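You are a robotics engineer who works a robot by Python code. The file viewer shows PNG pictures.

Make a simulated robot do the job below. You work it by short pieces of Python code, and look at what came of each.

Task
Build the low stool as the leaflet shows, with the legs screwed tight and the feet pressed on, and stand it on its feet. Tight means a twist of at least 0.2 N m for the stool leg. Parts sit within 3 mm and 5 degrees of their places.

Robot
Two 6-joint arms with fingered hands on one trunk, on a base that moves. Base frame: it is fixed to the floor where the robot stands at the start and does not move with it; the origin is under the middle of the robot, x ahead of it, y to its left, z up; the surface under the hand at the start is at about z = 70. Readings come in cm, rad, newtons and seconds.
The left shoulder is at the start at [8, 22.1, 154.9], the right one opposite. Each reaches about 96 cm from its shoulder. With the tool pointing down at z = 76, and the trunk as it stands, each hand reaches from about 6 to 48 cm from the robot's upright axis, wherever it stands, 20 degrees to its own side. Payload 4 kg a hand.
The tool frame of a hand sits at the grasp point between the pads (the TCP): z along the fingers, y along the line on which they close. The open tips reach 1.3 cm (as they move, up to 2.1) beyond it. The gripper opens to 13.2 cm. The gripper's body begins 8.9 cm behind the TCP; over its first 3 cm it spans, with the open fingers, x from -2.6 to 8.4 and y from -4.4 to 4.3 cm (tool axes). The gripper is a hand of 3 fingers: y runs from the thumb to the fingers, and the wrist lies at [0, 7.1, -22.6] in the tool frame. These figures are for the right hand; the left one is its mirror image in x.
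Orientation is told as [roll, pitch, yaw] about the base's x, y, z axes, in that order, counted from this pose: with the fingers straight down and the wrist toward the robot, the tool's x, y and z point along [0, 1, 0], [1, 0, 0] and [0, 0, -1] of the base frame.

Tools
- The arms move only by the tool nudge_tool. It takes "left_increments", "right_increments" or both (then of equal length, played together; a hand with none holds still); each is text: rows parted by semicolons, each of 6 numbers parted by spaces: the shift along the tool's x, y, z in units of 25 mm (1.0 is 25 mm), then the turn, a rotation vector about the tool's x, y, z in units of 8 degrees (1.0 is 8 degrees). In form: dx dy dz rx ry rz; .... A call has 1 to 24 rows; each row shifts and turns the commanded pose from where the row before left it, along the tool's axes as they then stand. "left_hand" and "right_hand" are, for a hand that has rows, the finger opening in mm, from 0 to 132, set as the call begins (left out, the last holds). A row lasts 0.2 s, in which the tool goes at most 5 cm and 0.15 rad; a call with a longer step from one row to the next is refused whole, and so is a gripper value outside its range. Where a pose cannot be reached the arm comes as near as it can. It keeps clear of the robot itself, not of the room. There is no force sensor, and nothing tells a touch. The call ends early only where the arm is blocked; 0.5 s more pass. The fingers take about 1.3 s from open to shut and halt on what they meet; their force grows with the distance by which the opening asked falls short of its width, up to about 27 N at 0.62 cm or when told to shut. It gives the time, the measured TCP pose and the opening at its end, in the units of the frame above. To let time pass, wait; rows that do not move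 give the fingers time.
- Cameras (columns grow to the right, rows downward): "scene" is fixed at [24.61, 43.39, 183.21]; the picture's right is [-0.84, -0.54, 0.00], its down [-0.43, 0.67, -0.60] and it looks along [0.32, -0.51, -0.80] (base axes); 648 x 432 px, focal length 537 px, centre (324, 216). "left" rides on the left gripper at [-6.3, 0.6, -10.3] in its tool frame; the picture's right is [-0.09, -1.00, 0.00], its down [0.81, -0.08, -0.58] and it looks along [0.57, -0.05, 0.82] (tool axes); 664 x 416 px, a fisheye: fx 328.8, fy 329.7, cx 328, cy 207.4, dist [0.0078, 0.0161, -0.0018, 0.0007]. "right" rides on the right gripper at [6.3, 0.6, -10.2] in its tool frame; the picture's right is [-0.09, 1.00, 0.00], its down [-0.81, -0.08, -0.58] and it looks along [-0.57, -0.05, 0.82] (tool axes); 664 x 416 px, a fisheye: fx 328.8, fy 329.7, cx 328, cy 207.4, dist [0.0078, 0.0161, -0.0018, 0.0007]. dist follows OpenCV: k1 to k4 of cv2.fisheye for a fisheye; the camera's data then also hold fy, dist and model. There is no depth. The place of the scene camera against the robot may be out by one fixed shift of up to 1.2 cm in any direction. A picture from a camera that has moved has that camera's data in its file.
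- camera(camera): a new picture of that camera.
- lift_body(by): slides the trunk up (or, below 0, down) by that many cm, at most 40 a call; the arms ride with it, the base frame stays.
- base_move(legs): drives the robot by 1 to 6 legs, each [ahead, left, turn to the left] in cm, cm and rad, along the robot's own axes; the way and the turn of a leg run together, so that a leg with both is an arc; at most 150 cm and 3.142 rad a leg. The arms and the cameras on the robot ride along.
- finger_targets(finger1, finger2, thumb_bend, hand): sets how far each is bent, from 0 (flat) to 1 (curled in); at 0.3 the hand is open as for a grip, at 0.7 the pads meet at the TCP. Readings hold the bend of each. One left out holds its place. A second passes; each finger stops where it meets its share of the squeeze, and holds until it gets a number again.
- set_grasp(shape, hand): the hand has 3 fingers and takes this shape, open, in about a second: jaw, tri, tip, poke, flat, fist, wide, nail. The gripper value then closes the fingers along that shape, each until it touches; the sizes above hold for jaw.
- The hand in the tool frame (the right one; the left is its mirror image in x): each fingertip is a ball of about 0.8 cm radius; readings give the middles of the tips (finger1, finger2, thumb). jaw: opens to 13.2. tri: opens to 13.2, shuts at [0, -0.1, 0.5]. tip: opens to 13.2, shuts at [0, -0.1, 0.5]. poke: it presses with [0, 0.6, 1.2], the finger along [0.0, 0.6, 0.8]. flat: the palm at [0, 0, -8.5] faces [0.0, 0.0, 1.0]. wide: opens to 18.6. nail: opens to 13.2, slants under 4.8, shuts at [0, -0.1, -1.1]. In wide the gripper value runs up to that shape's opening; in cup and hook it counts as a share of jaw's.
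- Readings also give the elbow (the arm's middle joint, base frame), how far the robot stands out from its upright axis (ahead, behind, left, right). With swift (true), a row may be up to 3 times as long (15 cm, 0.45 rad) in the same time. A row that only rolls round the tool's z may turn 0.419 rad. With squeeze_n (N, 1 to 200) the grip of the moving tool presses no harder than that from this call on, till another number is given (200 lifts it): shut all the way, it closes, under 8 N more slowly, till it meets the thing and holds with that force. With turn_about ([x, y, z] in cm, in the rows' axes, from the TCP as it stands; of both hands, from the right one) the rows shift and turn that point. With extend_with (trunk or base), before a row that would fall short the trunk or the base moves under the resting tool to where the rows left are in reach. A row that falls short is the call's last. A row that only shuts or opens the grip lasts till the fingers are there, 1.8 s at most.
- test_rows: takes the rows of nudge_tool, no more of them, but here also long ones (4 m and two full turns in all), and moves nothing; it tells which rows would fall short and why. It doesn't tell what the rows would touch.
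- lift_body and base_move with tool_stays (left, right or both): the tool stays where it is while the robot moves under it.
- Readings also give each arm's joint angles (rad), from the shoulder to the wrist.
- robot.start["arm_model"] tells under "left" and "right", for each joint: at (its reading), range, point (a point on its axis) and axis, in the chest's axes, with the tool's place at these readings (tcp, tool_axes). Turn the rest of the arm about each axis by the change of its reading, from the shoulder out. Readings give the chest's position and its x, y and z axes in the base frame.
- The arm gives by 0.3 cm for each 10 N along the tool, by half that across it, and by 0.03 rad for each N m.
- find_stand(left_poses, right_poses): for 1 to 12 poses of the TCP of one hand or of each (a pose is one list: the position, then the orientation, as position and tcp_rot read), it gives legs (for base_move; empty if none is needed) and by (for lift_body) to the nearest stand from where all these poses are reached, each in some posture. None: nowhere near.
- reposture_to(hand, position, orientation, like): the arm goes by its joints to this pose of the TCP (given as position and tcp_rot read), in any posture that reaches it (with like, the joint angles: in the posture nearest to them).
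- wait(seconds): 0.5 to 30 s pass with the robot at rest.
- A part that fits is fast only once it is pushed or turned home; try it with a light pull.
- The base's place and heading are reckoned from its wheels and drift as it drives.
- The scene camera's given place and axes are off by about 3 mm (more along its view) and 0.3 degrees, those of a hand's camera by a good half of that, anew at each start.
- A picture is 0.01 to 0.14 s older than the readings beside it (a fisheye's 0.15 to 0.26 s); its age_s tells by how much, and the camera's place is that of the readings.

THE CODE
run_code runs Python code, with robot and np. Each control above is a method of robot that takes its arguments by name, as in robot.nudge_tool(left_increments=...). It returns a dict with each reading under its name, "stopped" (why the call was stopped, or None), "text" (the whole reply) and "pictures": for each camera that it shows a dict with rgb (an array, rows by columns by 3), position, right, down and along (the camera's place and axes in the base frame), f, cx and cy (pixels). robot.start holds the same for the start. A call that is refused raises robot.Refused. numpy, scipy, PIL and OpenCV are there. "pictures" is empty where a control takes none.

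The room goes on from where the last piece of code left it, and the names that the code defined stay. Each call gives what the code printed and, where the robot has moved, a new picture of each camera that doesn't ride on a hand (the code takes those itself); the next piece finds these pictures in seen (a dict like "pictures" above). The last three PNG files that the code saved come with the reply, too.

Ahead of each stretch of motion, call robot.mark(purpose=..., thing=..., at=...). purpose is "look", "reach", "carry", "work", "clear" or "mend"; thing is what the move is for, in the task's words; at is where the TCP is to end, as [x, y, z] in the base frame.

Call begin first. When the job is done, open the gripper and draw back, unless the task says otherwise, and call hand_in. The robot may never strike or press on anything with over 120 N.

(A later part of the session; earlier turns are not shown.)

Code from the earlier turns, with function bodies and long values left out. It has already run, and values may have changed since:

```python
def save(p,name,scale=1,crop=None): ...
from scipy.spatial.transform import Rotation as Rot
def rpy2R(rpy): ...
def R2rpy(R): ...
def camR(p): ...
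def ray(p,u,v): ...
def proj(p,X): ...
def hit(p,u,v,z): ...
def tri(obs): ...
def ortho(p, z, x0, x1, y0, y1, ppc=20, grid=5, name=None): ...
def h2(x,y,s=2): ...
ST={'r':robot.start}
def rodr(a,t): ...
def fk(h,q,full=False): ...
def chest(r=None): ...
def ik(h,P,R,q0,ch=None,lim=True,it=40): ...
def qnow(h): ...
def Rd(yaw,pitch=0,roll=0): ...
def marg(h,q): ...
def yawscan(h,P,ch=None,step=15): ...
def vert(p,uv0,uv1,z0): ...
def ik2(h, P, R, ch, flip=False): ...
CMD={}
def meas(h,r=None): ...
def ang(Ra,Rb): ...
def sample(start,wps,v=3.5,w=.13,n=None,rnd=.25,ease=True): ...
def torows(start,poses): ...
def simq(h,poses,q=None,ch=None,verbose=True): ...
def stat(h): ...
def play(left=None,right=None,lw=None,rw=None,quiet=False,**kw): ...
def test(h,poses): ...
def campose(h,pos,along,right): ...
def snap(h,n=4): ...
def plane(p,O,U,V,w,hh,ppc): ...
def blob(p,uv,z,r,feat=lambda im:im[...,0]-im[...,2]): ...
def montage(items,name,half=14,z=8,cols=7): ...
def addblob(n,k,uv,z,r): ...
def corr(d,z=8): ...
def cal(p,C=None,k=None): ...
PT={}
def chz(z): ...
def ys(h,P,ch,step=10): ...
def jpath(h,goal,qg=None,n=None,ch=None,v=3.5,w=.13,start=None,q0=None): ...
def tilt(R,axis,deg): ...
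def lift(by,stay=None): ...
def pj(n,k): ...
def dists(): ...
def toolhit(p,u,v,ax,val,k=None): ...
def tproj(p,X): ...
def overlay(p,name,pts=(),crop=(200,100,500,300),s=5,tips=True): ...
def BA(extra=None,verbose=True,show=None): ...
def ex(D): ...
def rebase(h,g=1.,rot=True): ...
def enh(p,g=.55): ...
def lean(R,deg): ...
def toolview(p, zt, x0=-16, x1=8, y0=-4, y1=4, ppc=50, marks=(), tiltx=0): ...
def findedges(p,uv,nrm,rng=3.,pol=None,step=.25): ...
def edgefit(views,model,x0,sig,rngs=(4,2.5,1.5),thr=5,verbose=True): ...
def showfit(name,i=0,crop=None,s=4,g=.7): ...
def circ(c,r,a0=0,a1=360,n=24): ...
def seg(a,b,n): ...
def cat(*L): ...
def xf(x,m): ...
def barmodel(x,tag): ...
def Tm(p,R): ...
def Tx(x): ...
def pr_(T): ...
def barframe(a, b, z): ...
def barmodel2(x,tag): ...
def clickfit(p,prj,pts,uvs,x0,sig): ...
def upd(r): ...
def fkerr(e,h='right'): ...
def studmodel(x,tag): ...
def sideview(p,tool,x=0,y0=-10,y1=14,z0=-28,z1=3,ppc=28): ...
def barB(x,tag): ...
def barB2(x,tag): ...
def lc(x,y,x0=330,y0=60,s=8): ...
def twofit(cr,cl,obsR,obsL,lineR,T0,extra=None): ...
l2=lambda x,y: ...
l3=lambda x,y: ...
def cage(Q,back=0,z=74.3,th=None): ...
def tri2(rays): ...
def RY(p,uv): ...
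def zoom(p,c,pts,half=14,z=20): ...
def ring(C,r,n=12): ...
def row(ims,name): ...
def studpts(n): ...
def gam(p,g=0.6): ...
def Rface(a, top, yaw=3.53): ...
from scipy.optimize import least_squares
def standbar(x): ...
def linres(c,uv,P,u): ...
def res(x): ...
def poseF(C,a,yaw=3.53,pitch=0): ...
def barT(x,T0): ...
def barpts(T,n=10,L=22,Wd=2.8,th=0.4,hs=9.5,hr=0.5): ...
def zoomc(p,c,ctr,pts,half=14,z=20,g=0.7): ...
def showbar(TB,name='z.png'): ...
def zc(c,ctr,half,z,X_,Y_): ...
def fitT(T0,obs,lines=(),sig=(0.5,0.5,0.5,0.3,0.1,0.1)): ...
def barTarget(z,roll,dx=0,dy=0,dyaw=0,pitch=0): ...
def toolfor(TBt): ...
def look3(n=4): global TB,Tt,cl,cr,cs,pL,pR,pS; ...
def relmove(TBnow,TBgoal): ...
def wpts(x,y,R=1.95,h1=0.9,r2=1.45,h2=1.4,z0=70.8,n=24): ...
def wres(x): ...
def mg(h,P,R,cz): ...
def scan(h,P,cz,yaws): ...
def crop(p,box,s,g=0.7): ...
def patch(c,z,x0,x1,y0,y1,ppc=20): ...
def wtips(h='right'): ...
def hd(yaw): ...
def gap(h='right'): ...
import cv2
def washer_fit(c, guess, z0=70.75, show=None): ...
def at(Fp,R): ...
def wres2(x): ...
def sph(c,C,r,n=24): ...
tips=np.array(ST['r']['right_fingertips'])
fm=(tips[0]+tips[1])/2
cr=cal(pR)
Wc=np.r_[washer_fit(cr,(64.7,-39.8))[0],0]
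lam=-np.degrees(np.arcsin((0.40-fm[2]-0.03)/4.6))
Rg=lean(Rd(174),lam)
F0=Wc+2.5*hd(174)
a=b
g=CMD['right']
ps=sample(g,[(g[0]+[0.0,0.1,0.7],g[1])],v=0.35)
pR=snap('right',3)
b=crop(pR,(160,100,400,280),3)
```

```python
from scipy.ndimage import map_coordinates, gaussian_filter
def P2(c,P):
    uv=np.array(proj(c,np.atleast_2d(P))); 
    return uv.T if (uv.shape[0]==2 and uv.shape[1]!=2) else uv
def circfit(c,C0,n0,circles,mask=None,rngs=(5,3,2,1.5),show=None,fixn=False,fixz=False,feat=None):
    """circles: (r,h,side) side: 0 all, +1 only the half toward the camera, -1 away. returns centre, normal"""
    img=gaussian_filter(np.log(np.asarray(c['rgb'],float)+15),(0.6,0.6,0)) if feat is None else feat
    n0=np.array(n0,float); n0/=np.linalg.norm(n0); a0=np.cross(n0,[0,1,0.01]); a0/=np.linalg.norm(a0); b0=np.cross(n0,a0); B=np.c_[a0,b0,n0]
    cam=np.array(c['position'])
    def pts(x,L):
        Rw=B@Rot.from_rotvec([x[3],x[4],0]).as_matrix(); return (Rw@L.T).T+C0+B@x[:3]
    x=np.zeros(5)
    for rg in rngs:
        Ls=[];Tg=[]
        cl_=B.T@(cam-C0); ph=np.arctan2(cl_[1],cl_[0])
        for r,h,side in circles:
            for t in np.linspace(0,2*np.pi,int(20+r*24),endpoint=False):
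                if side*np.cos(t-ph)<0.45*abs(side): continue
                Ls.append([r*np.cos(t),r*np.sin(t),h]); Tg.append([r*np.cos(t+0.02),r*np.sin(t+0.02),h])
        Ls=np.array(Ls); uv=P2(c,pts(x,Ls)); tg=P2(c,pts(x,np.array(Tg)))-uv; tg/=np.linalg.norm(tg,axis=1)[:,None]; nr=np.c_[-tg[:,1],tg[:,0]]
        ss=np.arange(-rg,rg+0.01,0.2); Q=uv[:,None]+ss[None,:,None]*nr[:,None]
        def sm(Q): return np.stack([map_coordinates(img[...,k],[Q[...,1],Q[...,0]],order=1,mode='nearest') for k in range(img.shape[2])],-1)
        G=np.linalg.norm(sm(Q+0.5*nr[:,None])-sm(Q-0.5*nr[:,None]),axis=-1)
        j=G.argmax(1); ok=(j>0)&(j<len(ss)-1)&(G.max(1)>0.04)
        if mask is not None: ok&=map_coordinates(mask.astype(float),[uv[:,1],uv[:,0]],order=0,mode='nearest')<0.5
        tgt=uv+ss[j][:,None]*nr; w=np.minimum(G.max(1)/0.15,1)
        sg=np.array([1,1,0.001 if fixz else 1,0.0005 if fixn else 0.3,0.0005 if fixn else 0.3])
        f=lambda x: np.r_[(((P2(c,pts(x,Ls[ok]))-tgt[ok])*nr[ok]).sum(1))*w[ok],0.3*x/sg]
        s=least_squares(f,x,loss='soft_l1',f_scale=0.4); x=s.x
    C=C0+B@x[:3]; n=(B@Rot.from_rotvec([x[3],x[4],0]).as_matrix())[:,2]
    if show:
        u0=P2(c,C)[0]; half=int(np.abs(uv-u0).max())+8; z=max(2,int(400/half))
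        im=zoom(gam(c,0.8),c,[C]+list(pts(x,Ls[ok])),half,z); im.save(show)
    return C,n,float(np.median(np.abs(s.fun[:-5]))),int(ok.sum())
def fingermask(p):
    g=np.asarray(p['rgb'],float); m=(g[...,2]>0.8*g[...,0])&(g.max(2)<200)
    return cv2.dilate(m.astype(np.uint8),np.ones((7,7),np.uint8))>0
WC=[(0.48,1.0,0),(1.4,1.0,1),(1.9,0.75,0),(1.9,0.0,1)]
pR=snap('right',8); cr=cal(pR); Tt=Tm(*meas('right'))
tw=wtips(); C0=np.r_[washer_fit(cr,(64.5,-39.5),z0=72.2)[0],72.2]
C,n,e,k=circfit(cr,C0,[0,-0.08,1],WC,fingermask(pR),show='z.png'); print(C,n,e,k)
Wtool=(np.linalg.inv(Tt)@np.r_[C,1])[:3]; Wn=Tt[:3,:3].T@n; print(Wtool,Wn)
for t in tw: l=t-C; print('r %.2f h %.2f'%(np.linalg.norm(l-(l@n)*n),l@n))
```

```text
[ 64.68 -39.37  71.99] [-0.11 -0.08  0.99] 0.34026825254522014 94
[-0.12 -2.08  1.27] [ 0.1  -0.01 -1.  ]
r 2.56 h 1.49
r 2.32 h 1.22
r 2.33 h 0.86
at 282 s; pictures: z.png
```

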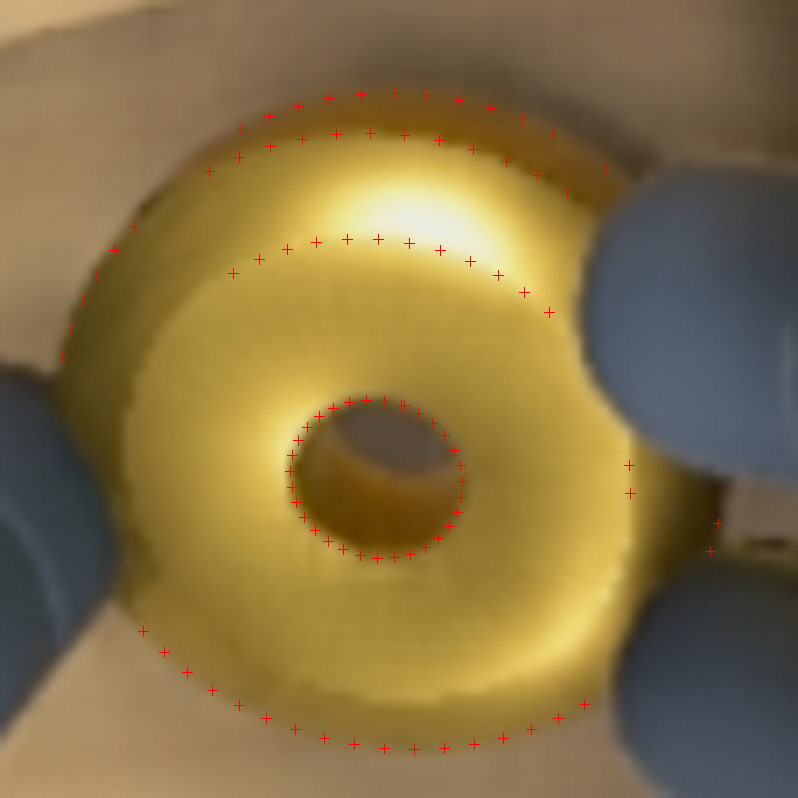

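```python
def align(R,v,target=np.array([0,0,1.])):
    w=R@v; w/=np.linalg.norm(w); ax=np.cross(w,target); s_=np.linalg.norm(ax)
    return R if s_<1e-9 else Rot.from_rotvec(ax/s_*np.arctan2(s_,w@target)).as_matrix()@R
Rp=align(Rd(180),Wn)
def wpose(X_,R=None):
    R=Rp if R is None else R
    return (np.array(X_,float)-R@Wtool,R)
S=PT['s4']
rebase('right')
robot.mark(purpose='carry',thing='washer',at=[float(v) for v in wpose(S+[0,0,-2.2])[0]])
c=CMD['right']
wps=[(c[0]+[0,1.0,4.5],c[1]),wpose([64.5,-15,78.6]),wpose(S+[0.2,-3.4,1.6])]
ps=sample(c,wps,v=2.6,w=0.05); print(len(ps)); simq('right',ps)
play(right=ps+[ps[-1]]*3)
print(ST['r']['right_fingertips'],gap())
pR=snap('right',6); cr=cal(pR); Tt=Tm(*meas('right'))
save(pR,'r.png',2)
C,n,e,k=circfit(cr,(Tt@np.r_[Wtool,1])[:3],Tt[:3,:3]@Wn,WC,fingermask(pR)); print(C,n,e,k,(np.linalg.inv(Tt)@np.r_[C,1])[:3])
row([zoom(gam(pR),cr,studpts('s4'),30,10),zoom(gam(pR),cr,studpts('s3'),30,10)],'z.png')
```

```text
18
right 18 rows; err 0.00 margin (0.569, 'row', 1, 'joint', 5) max dq 0.14 q [-1.09  0.55  0.75 -0.74 -1.13 -1.81]
right t=286.7 [60.36  0.13 78.9 ] [   5.56    0.97 -179.98] w 3.13 | meas-cmd [0.12 0.09 0.08] [ 0.   -0.24 -0.01] chest [20.12, -24.18, 143.93]
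[[1.23, 0.15, -0.12], [-1.21, -0.12, -0.08], [0.08, -4.42, 0.46]] 4.470215319198841
[62.75  0.32 77.16] [-0.29 -0.18  0.94] 0.509572162755403 58 [-0.36 -2.36  1.76]
at 287 s; pictures: scene, r.png, z.png
```

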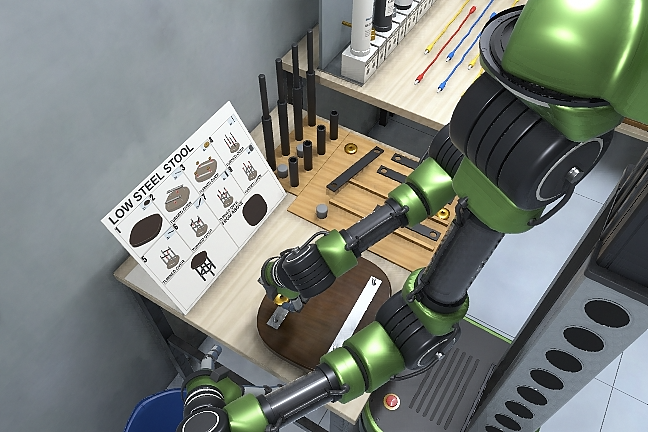

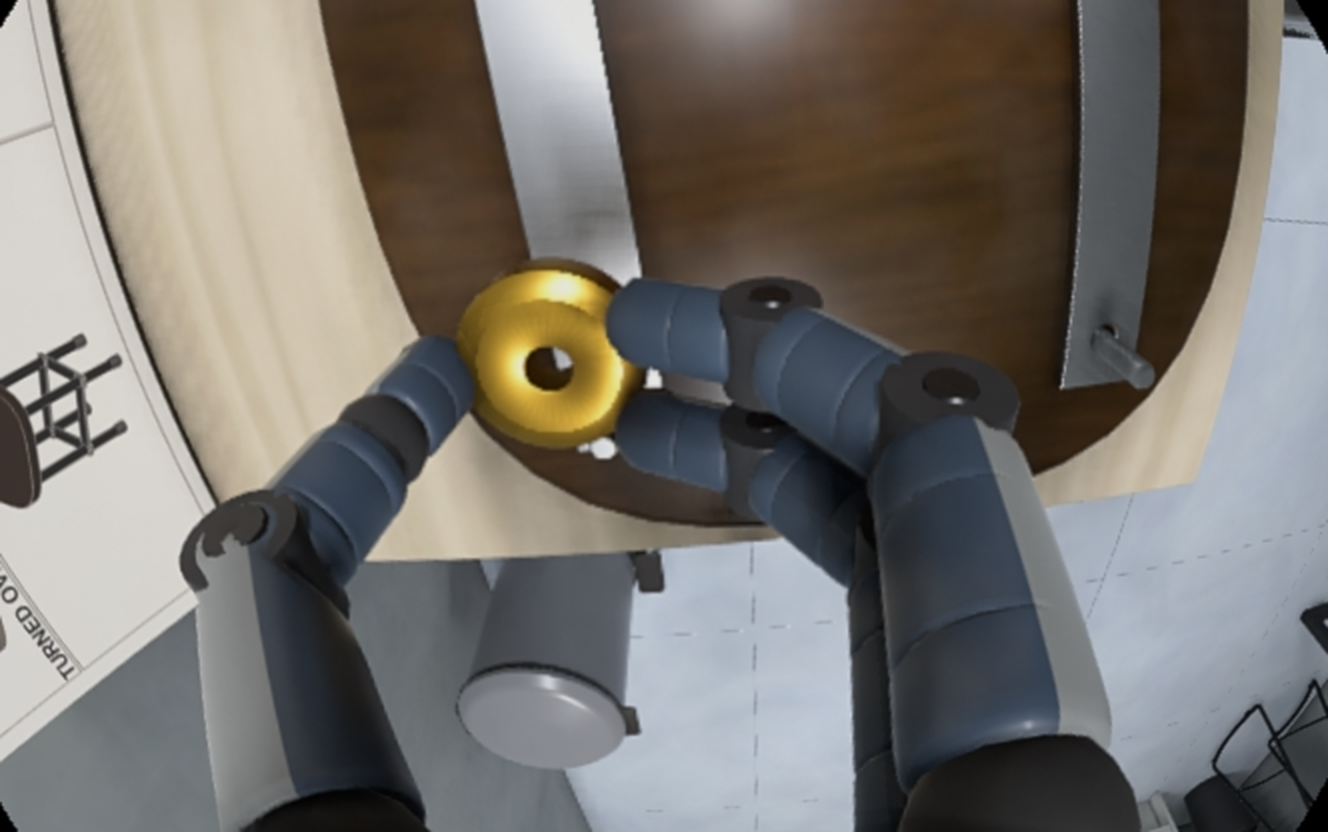

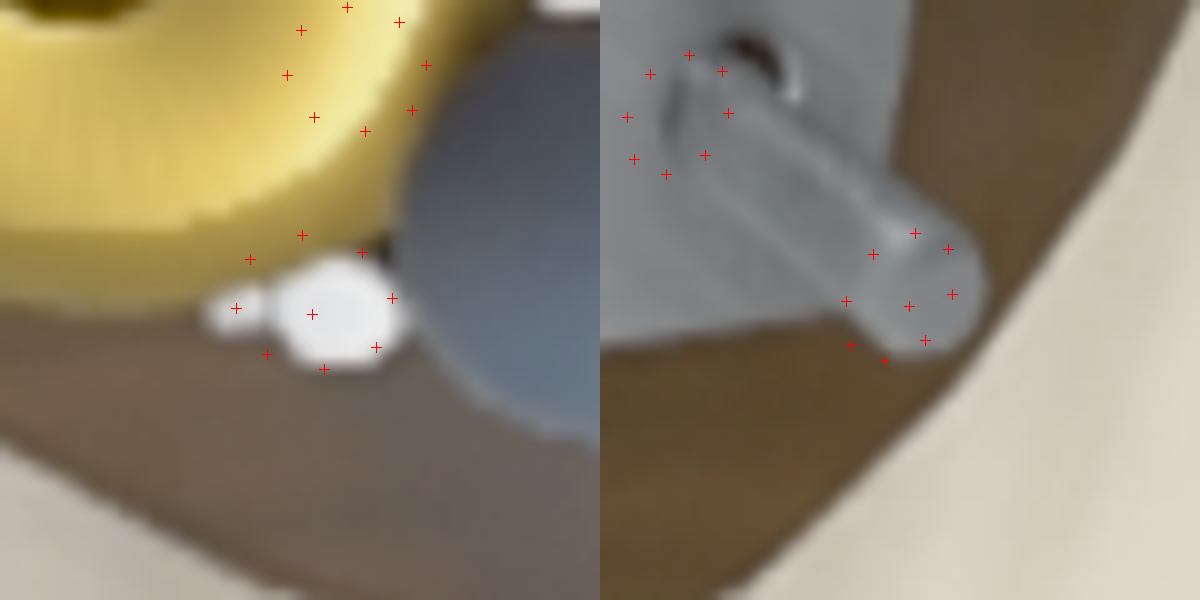

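```python
pL=snap('left',10); cl=cal(pL,k='L3')
WC2=WC+[(0.48,0.0,-1)]
C,n,e,k=circfit(cr,C,n,WC2,fingermask(pR),rngs=(3,2,1.5,1.2),show='z.png'); print(C,n,e,k,(np.linalg.inv(Tt)@np.r_[C,1])[:3],Tt[:3,:3].T@n)
def ring3(C,n,r,h,k=16):
    a=np.cross(n,[0,1,0.01]); a/=np.linalg.norm(a); b=np.cross(n,a)
    return [C+h*n+r*(np.cos(t)*a+np.sin(t)*b) for t in np.linspace(0,2*np.pi,k,endpoint=False)]
pts_=ring3(C,n,1.9,0)+ring3(C,n,1.9,0.75)+ring3(C,n,0.48,1.0,8)+studpts('s4')
row([zoom(gam(pL),cl,[C]+pts_,45,9),zoom(gam(pL),cl,[C],45,9)],'l.png')
```

```text
[62.76  0.26 77.45] [-0.37 -0.25  0.89] 0.27996268149201087 56 [-0.27 -2.37  1.47] [ 0.33  0.36 -0.87]
at 287 s; pictures: z.png, l.png
```

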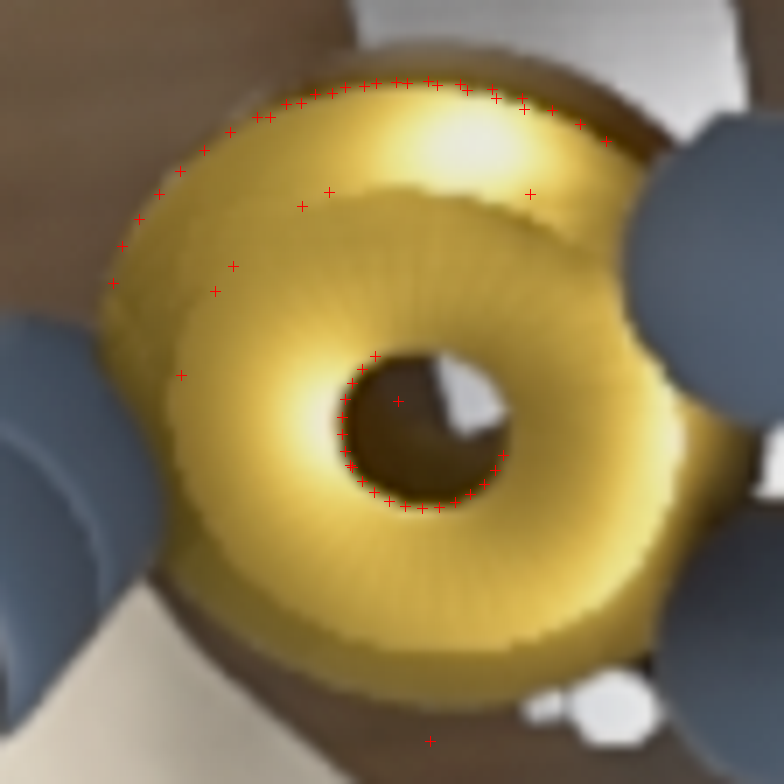

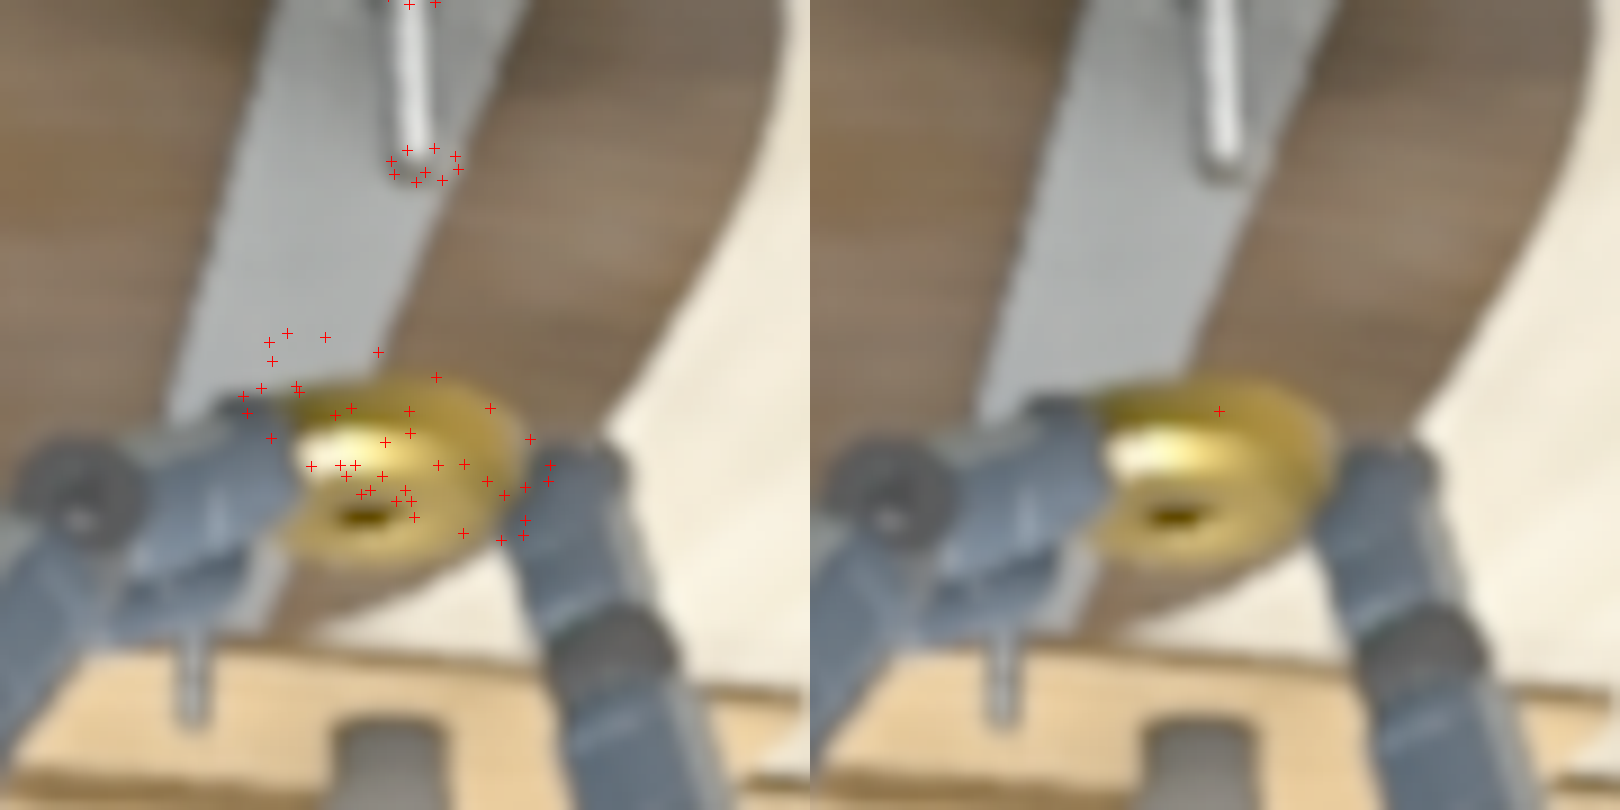

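```python
def clickcirc(items,C0,n0,free=(1,1,1,1,1)):
    # items: (cam, r, h, [uv...], sigma)
    n0=np.array(n0,float); n0/=np.linalg.norm(n0); a0=np.cross(n0,[0,1,0.01]); a0/=np.linalg.norm(a0); B=np.c_[a0,np.cross(n0,a0),n0]
    T=np.linspace(0,2*np.pi,240)
    def f(x):
        Rw=B@Rot.from_rotvec([x[3],x[4],0]).as_matrix(); r=[]
        for c,rr,h,uvs,sg in items:
            if rr==0:
                r+=list((P2(c,C0+x[:3]+Rw[:,2]*h)[0]-uvs[0])/sg); continue
            cur=P2(c,(Rw@np.c_[rr*np.cos(T),rr*np.sin(T),np.full(len(T),h)].T).T+C0+x[:3])
            for q in uvs:
                i=np.argmin(np.linalg.norm(cur-q,axis=1)); i=min(max(i,1),len(T)-2); t=cur[i+1]-cur[i-1]; t/=np.linalg.norm(t)
                r.append(np.cross(t,q-cur[i])/sg)
        return np.r_[r,x/np.array([1,1,1,.3,.3])]
    s=least_squares(f,np.zeros(5)); return C0+s.x[:3],(B@Rot.from_rotvec([s.x[3],s.x[4],0]).as_matrix())[:,2],s
u0=P2(cr,C)[0]
half=56; z=7
def zr(q): return zc(cr,C,half,z,*q)
def zl(q): return zc(cl,C,45,9,q[0]+8,q[1])
items=[(cr,0.48,1.0,[zr(q) for q in [(420,351),(360,372),(339,425),(365,487),(430,510),(490,485),(512,425),(490,375)]],0.4),
(cr,1.4,1.0,[zr(q) for q in [(400,187),(290,220),(200,310),(170,420),(210,540),(320,625),(450,653),(570,630),(660,540),(685,440),(520,207)]],0.6),
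(cr,1.9,0.75,[zr(q) for q in [(400,80),(270,115),(160,195),(105,300),(530,100),(620,155),(750,470),(640,655),(450,712),(300,678),(190,600)]],0.5),
(cr,1.9,0.0,[zr(q) for q in [(350,55),(440,38),(540,60),(620,105)]],0.6),
(cl,0,1.0,[zl((365,517))],0.4),
(cl,1.9,0.0,[zl(q) for q in [(300,397),(360,383),(420,379),(480,396),(518,430)]],0.6),
(cl,1.9,0.75,[zl(q) for q in [(505,515),(450,552),(370,567),(300,556)]],0.7)]
C1,n1,s=clickcirc(items,(Tt@np.r_[Wtool,1])[:3],[0,0,1]); print(C1,n1,np.round(s.fun,1))
print((np.linalg.inv(Tt)@np.r_[C1,1])[:3],Tt[:3,:3].T@n1)
pts_=ring3(C1,n1,1.9,0)+ring3(C1,n1,1.9,0.75)+ring3(C1,n1,0.48,1.0,8)+ring3(C1,n1,1.4,1.0)
row([zoom(gam(pL),cl,[C]+pts_,45,9),zoom(gam(pR),cr,[C]+pts_+ring3(C1,n1,0.48,0,8),56,7)],'l.png')
for t in wtips(): l=t-C1; print('r %.2f h %.2f'%(np.linalg.norm(l-(l@n1)*n1),l@n1))
```

```text
[62.36 -0.1  77.73] [-0.04 -0.01  1.  ] [ 0.2  0.2 -1.4 -0.8 -1.1 -0.7  0.8  2.2  0.1 -0.8 -1.1  0.1  0.3 -1.3 -1.1  1.3  1.3  0.9  0.5  0.2 -0.9  0.1 -0.  -0.4 -3.2 -5.1 -0.   0.7  0.2 -0.4 -0.5
  1.  -0.4 -2.  -1.2 -0.2 -3.8 -2.   0.   0.6  0.6 -1.2  0.1  1.3  0.8 -0.1 -0.2  0.1 -0.   0.1]
[ 0.12 -1.98  1.22] [ 0.11  0.02 -0.99]
r 2.31 h 1.49
r 2.35 h 1.19
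r 2.45 h 0.70
at 287 s; pictures: l.png
```

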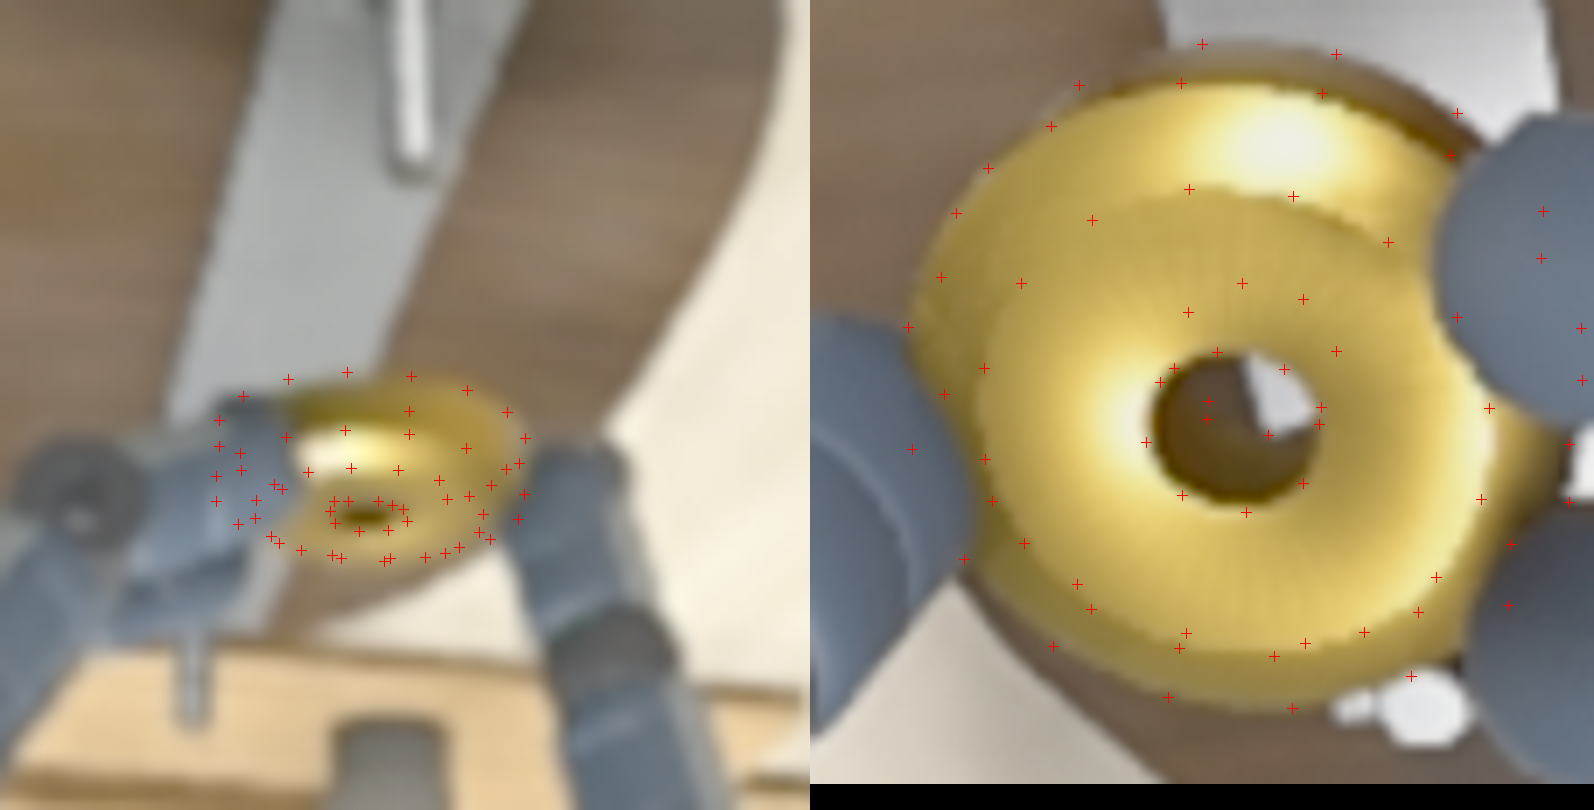

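```python
Wtool=(np.linalg.inv(Tt)@np.r_[C1,1])[:3]; Wn=Tt[:3,:3].T@n1
p0,R0=CMD['right']; m0=meas('right')[0].copy()
d=np.array([-0.28,3.53,76.35-77.73])
ps=sample(CMD['right'],[(p0+d+[0,0,1.0],R0),(p0+d,R0)],v=0.8)
play(right=ps+[ps[-1]]*3)
print(meas('right')[0]-m0-d)
def wlook(sn,name='z.png'):
    global pR,pL,cr,cl,Tt
    pR=snap('right',6); cr=cal(pR); Tt=Tm(*meas('right')); pL=snap('left',8); cl=cal(pL,k='L3')
    Cw=(Tt@np.r_[Wtool,1])[:3]; nw=Tt[:3,:3]@Wn; print('washer - stud',Cw-PT[sn])
    pts_=ring3(Cw,nw,1.9,0)+ring3(Cw,nw,0.48,1.0,8)+[PT[sn]]+ring(PT[sn],0.3,8)
    half=36 if sn in('s3','s4') else 24
    row([zoom(gam(pL),cl,[Cw]+pts_,half,int(360/half)),zoom(gam(pR,0.6),cr,[Cw+nw]+[PT[sn]]+ring(PT[sn],0.3,12),24,15)],name)
    save(pR,'r.png',2)
wlook('s4')
```

```text
right t=288.6 [60.07  3.55 78.07] [   5.5     0.97 -179.92] w 3.13 | meas-cmd [ 0.11 -0.02  0.63] [ 0.06 -0.24  0.05] chest [20.16, -24.23, 144.0]
[-0.01 -0.11  0.55]
washer - stud [-0.07 -0.12  0.93]
at 289 s; pictures: scene, z.png, r.png
```

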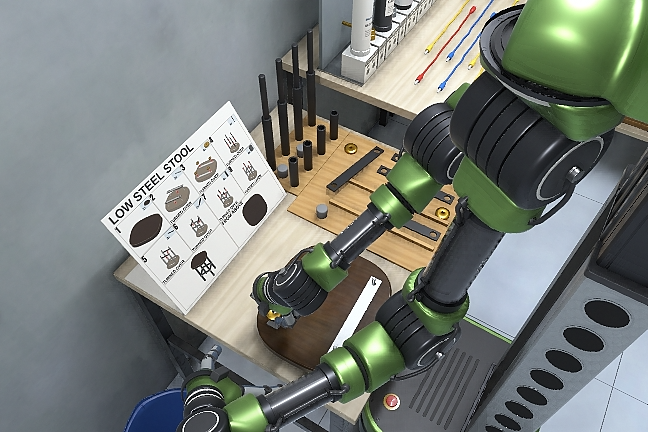

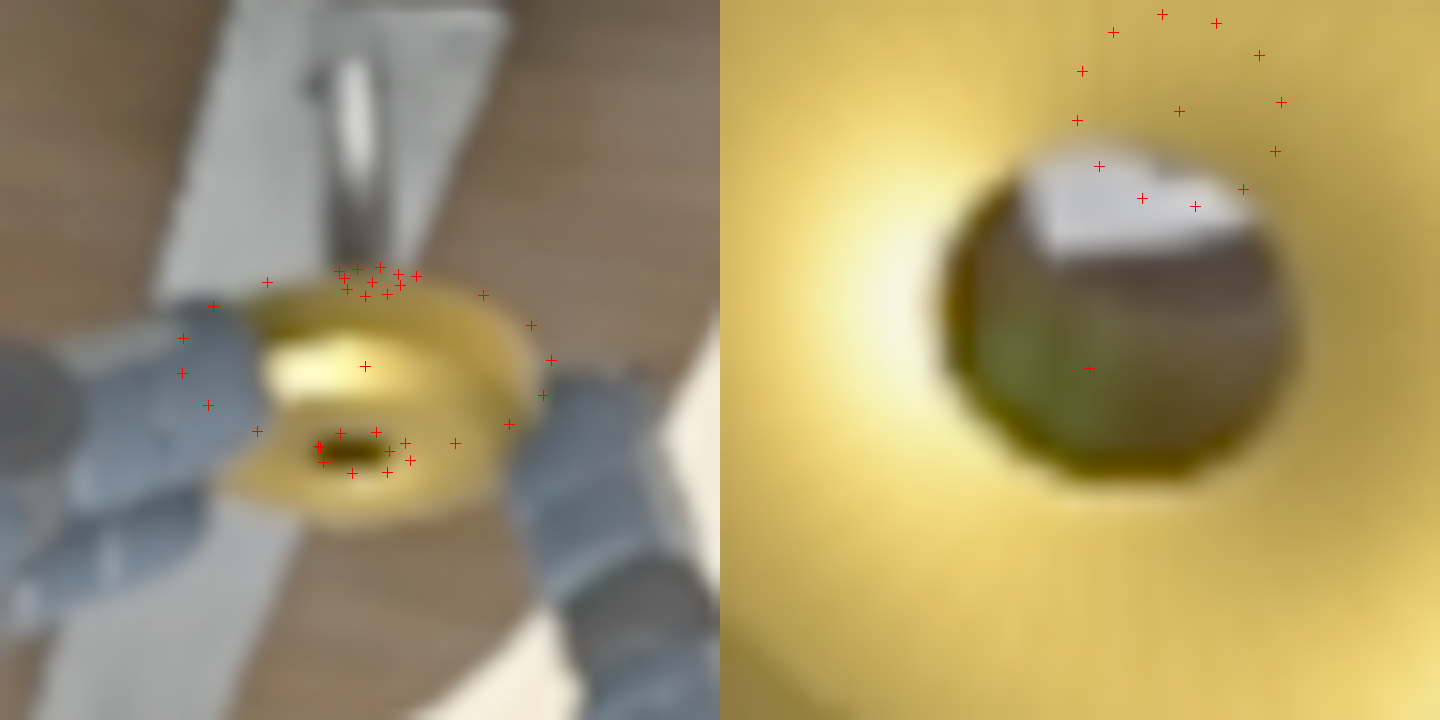

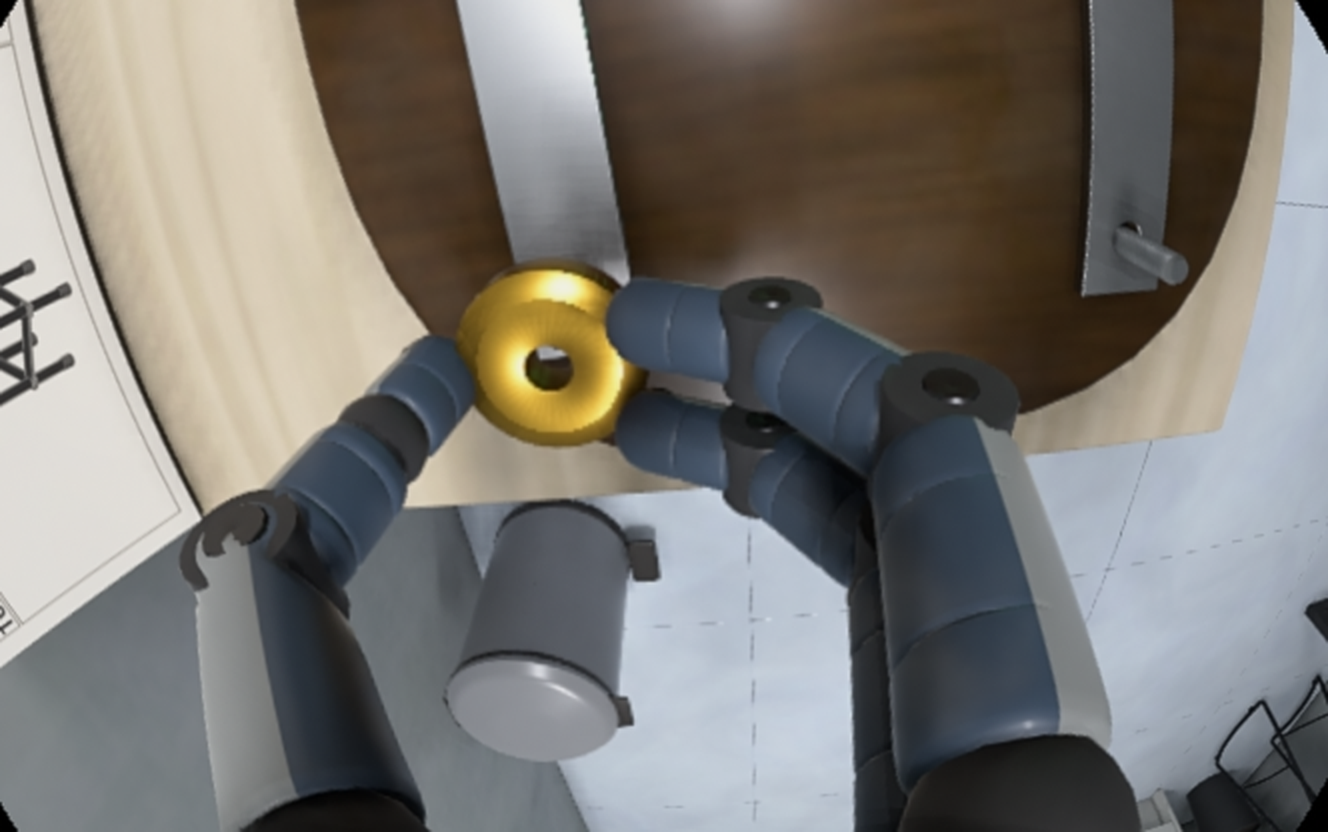

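```python
print(ST['r']['text'][:300]); print(ST['r']['right_joint angles'])
c=CMD['right']
test('right',sample(c,[(c[0]+[0,0,-3],c[1])],v=1))
```

```text
clock: 288.6
left_position: [54.43, 19.92, 89.98]
left_tcp_rot: [0.734, 0.004, 3.141]
left_width: 13.18
left_shape: jaw
left_bend: [0.3, 0.3, 0.3]
left_fingertips: [[-1.21, 7.45, 0.51], [1.21, 7.4, 0.47], [0.06, -7.5, 0.38]]
left_joint angles: [1.093, 0.103, 0.0, 1.571, 0.976, -1.787, 2.492]
left_el
[-1.131, 0.812, 0.0, 0.234, -0.855, -0.972, -1.567]
right hand would fall short: row 2, 3, 4 (row 2: the arm is stretched; short by 0.7 cm and 0.0 rad; the last pose is in reach with the trunk moved by -15.0 cm; with extend_with the robot looks for a place from which the rows are in reach)
right fingertips at the last pose, as now bent (base frame): [[59.9, 2.4, 75.3], [60.1, 4.8, 75.1], [64.4, 3.5, 74.7]]
at 289 s; pictures: scene
```

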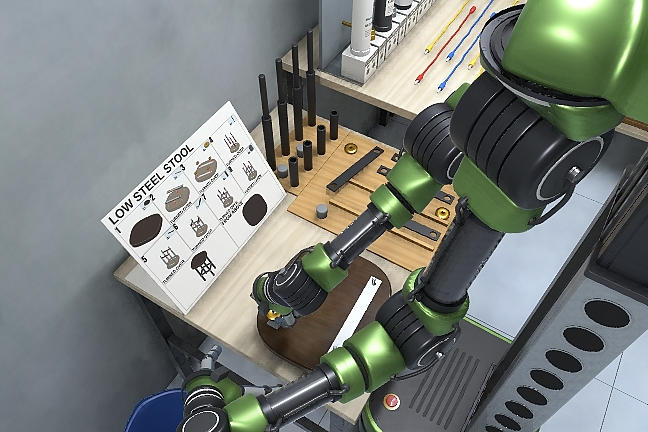

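```python
lift(-5,'both')
print(CMD['right'][0],ST['r']['right_joint angles'])
wlook('s4')
```

```text
left t=290.0 [54.4  19.98 89.97] [ 41.94   0.11 179.91] w 13.18 | meas-cmd [-0.6  -0.02 -0.03] [ 0.06 -0.11 -0.09] chest [20.2, -24.09, 139.14]
right t=290.0 [59.94  3.51 78.29] [  5.56   0.97 179.86] w 3.12 | meas-cmd [-0.02 -0.06  0.85] [ 0.   -0.24 -0.17] chest [20.2, -24.09, 139.14]
[59.96  3.57 77.44] [-1.131, 0.607, 0.0, 0.782, -0.728, -1.216, -1.845]
washer - stud [-0.2  -0.17  1.15]
at 290 s; pictures: scene, z.png, r.png
```

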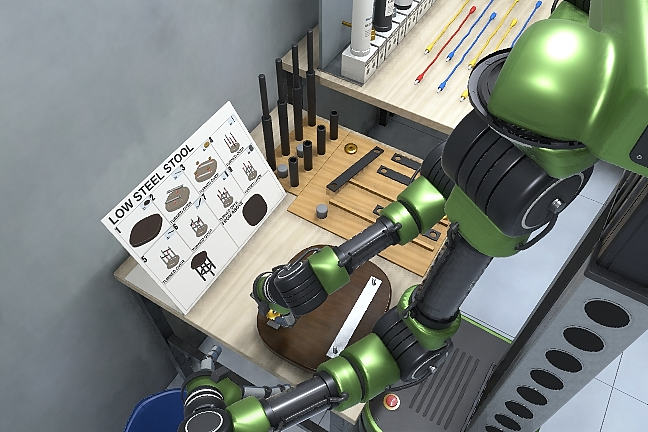

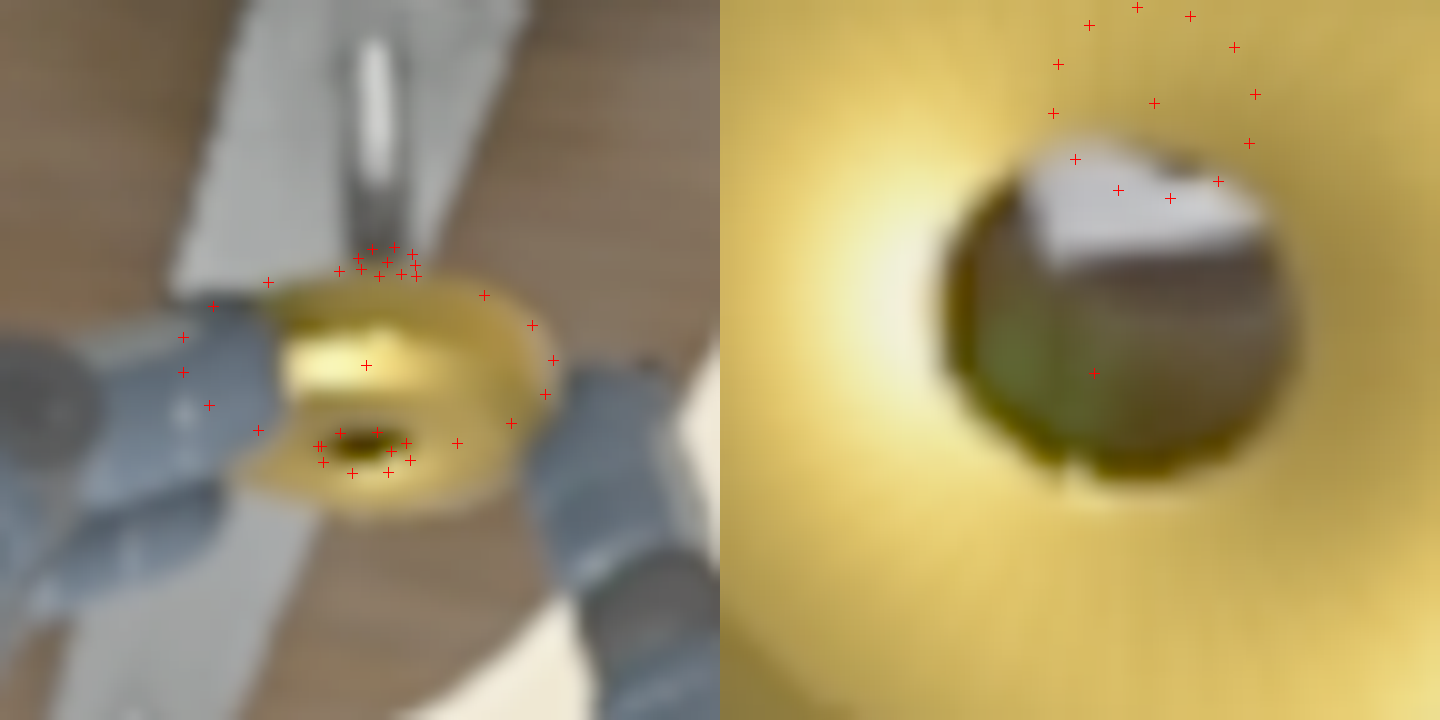

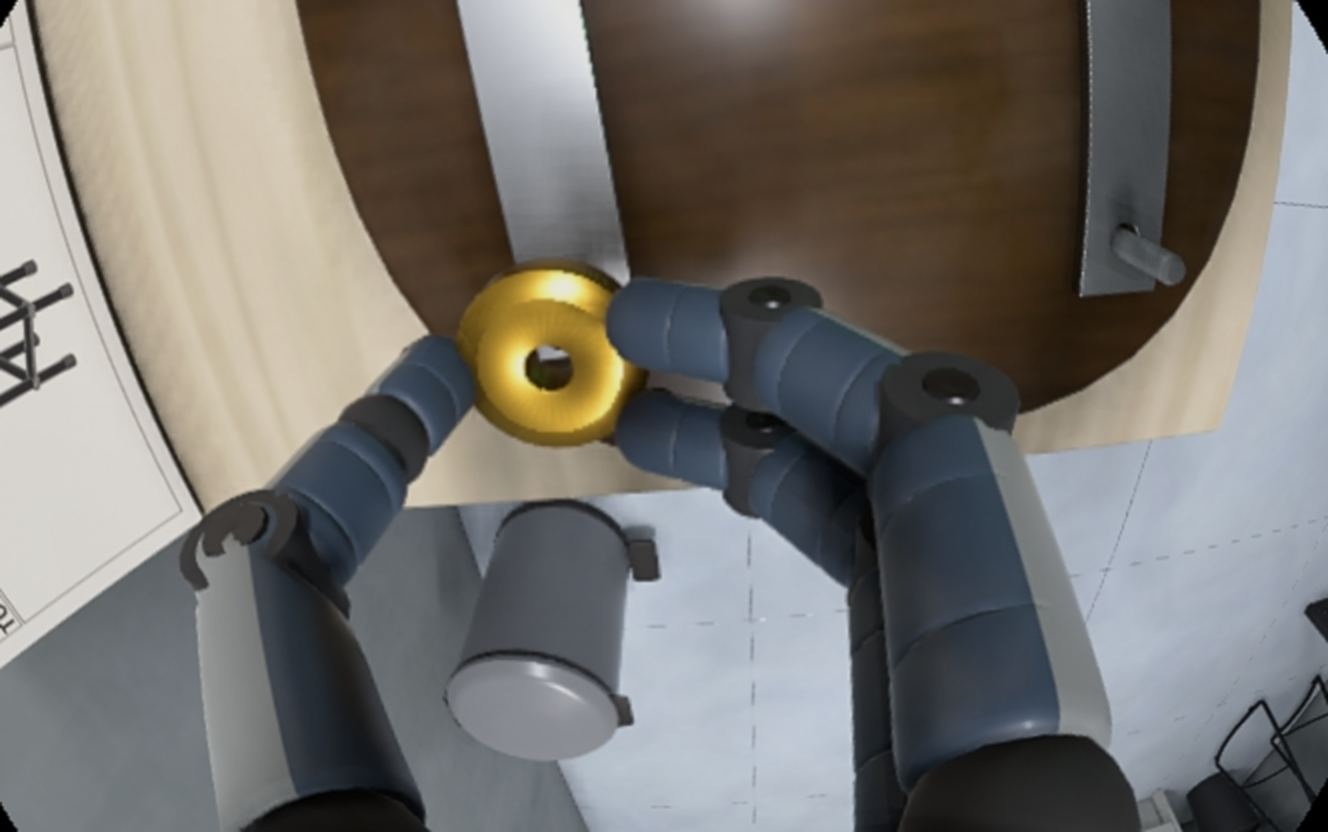

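```python
rebase('right'); p0,R0=CMD['right']; print(p0); m0=meas('right')[0].copy()
d=np.array([0.05,0.04,-0.8])
ps=sample(CMD['right'],[(p0+d,R0)],v=0.3)
play(right=ps+[ps[-1]]*3)
print(meas('right')[0]-m0-d)
wlook('s4')
```

```text
[59.94  3.51 78.29]
right t=291.4 [59.95  3.42 77.28] [   5.5     0.92 -179.92] w 3.12 | meas-cmd [-0.04 -0.13 -0.21] [0.06 0.06 0.22] chest [20.19, -24.09, 139.14]
[-0.04 -0.13 -0.21]
washer - stud [-0.19 -0.25  0.14]
at 291 s; pictures: scene, z.png, r.png
```

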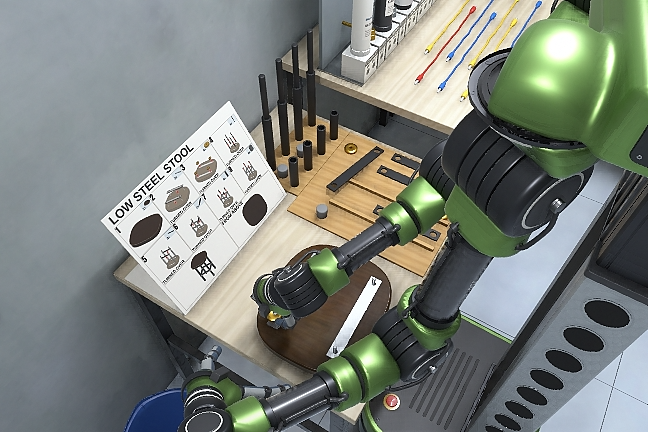

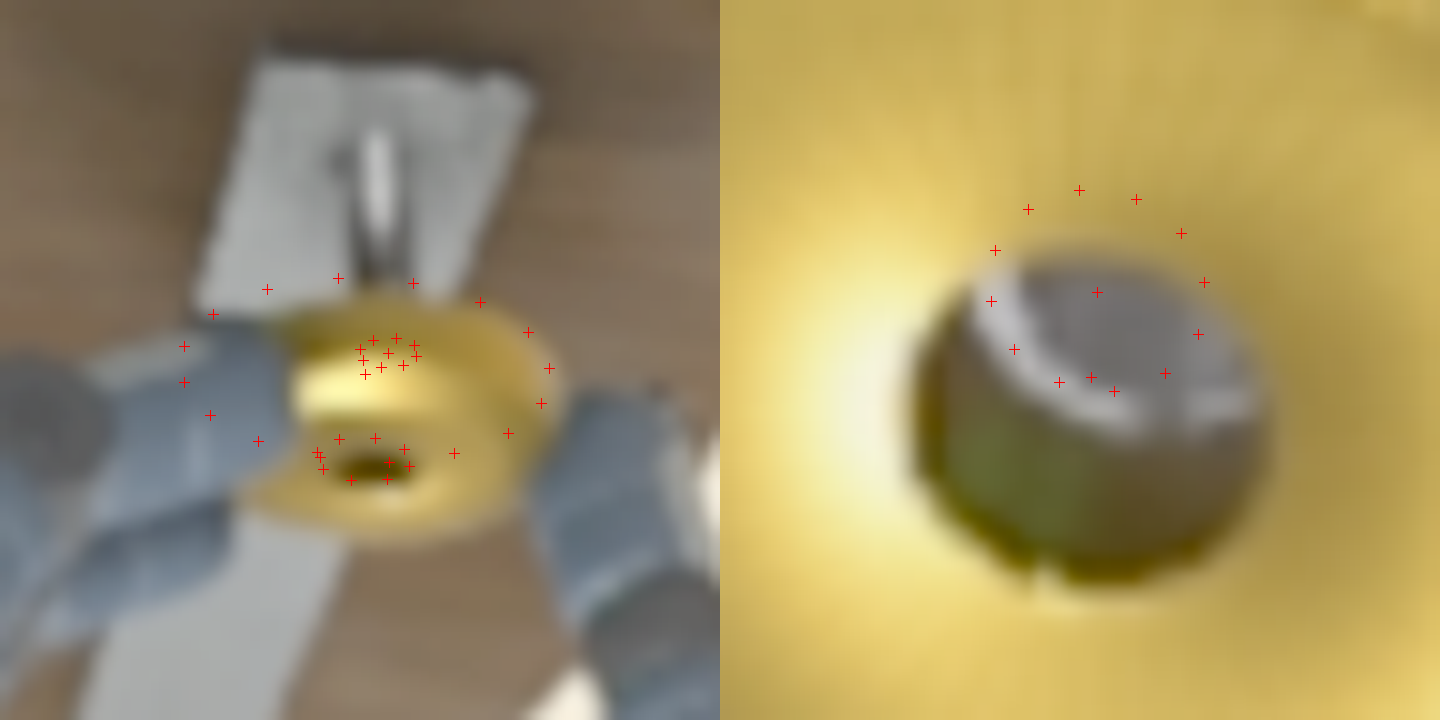

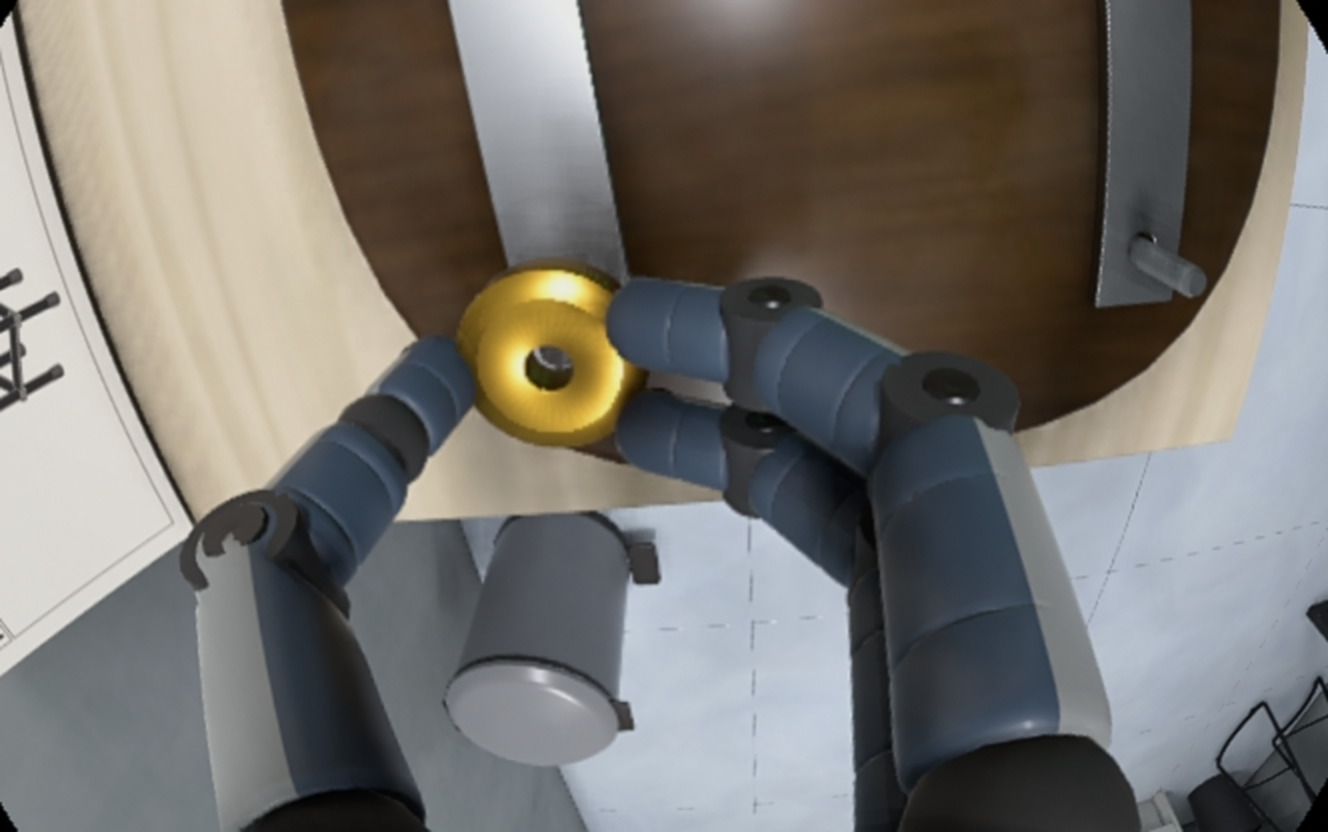

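```python
p0,R0=CMD['right']; m0=meas('right')[0].copy()
d=np.array([0.02,0.08,-1.0])
ps=sample(CMD['right'],[(p0+[0.02,0.08,-0.1],R0),(p0+d,R0)],v=0.25)
play(right=ps+[ps[-1]]*2)
print(meas('right')[0]-m0-d,ST['r']['right_fingertips'])
wlook('s4')
```

```text
right t=293.2 [60.15  3.68 76.36] [   5.5     0.92 -179.92] w 3.12 | meas-cmd [ 0.14  0.05 -0.13] [0.06 0.06 0.22] chest [20.19, -24.08, 139.14]
[0.18 0.18 0.08] [[1.23, 0.15, -0.12], [-1.21, -0.12, -0.08], [0.08, -4.42, 0.46]]
washer - stud [ 0.01  0.01 -0.78]
at 293 s; pictures: scene, z.png, r.png
```

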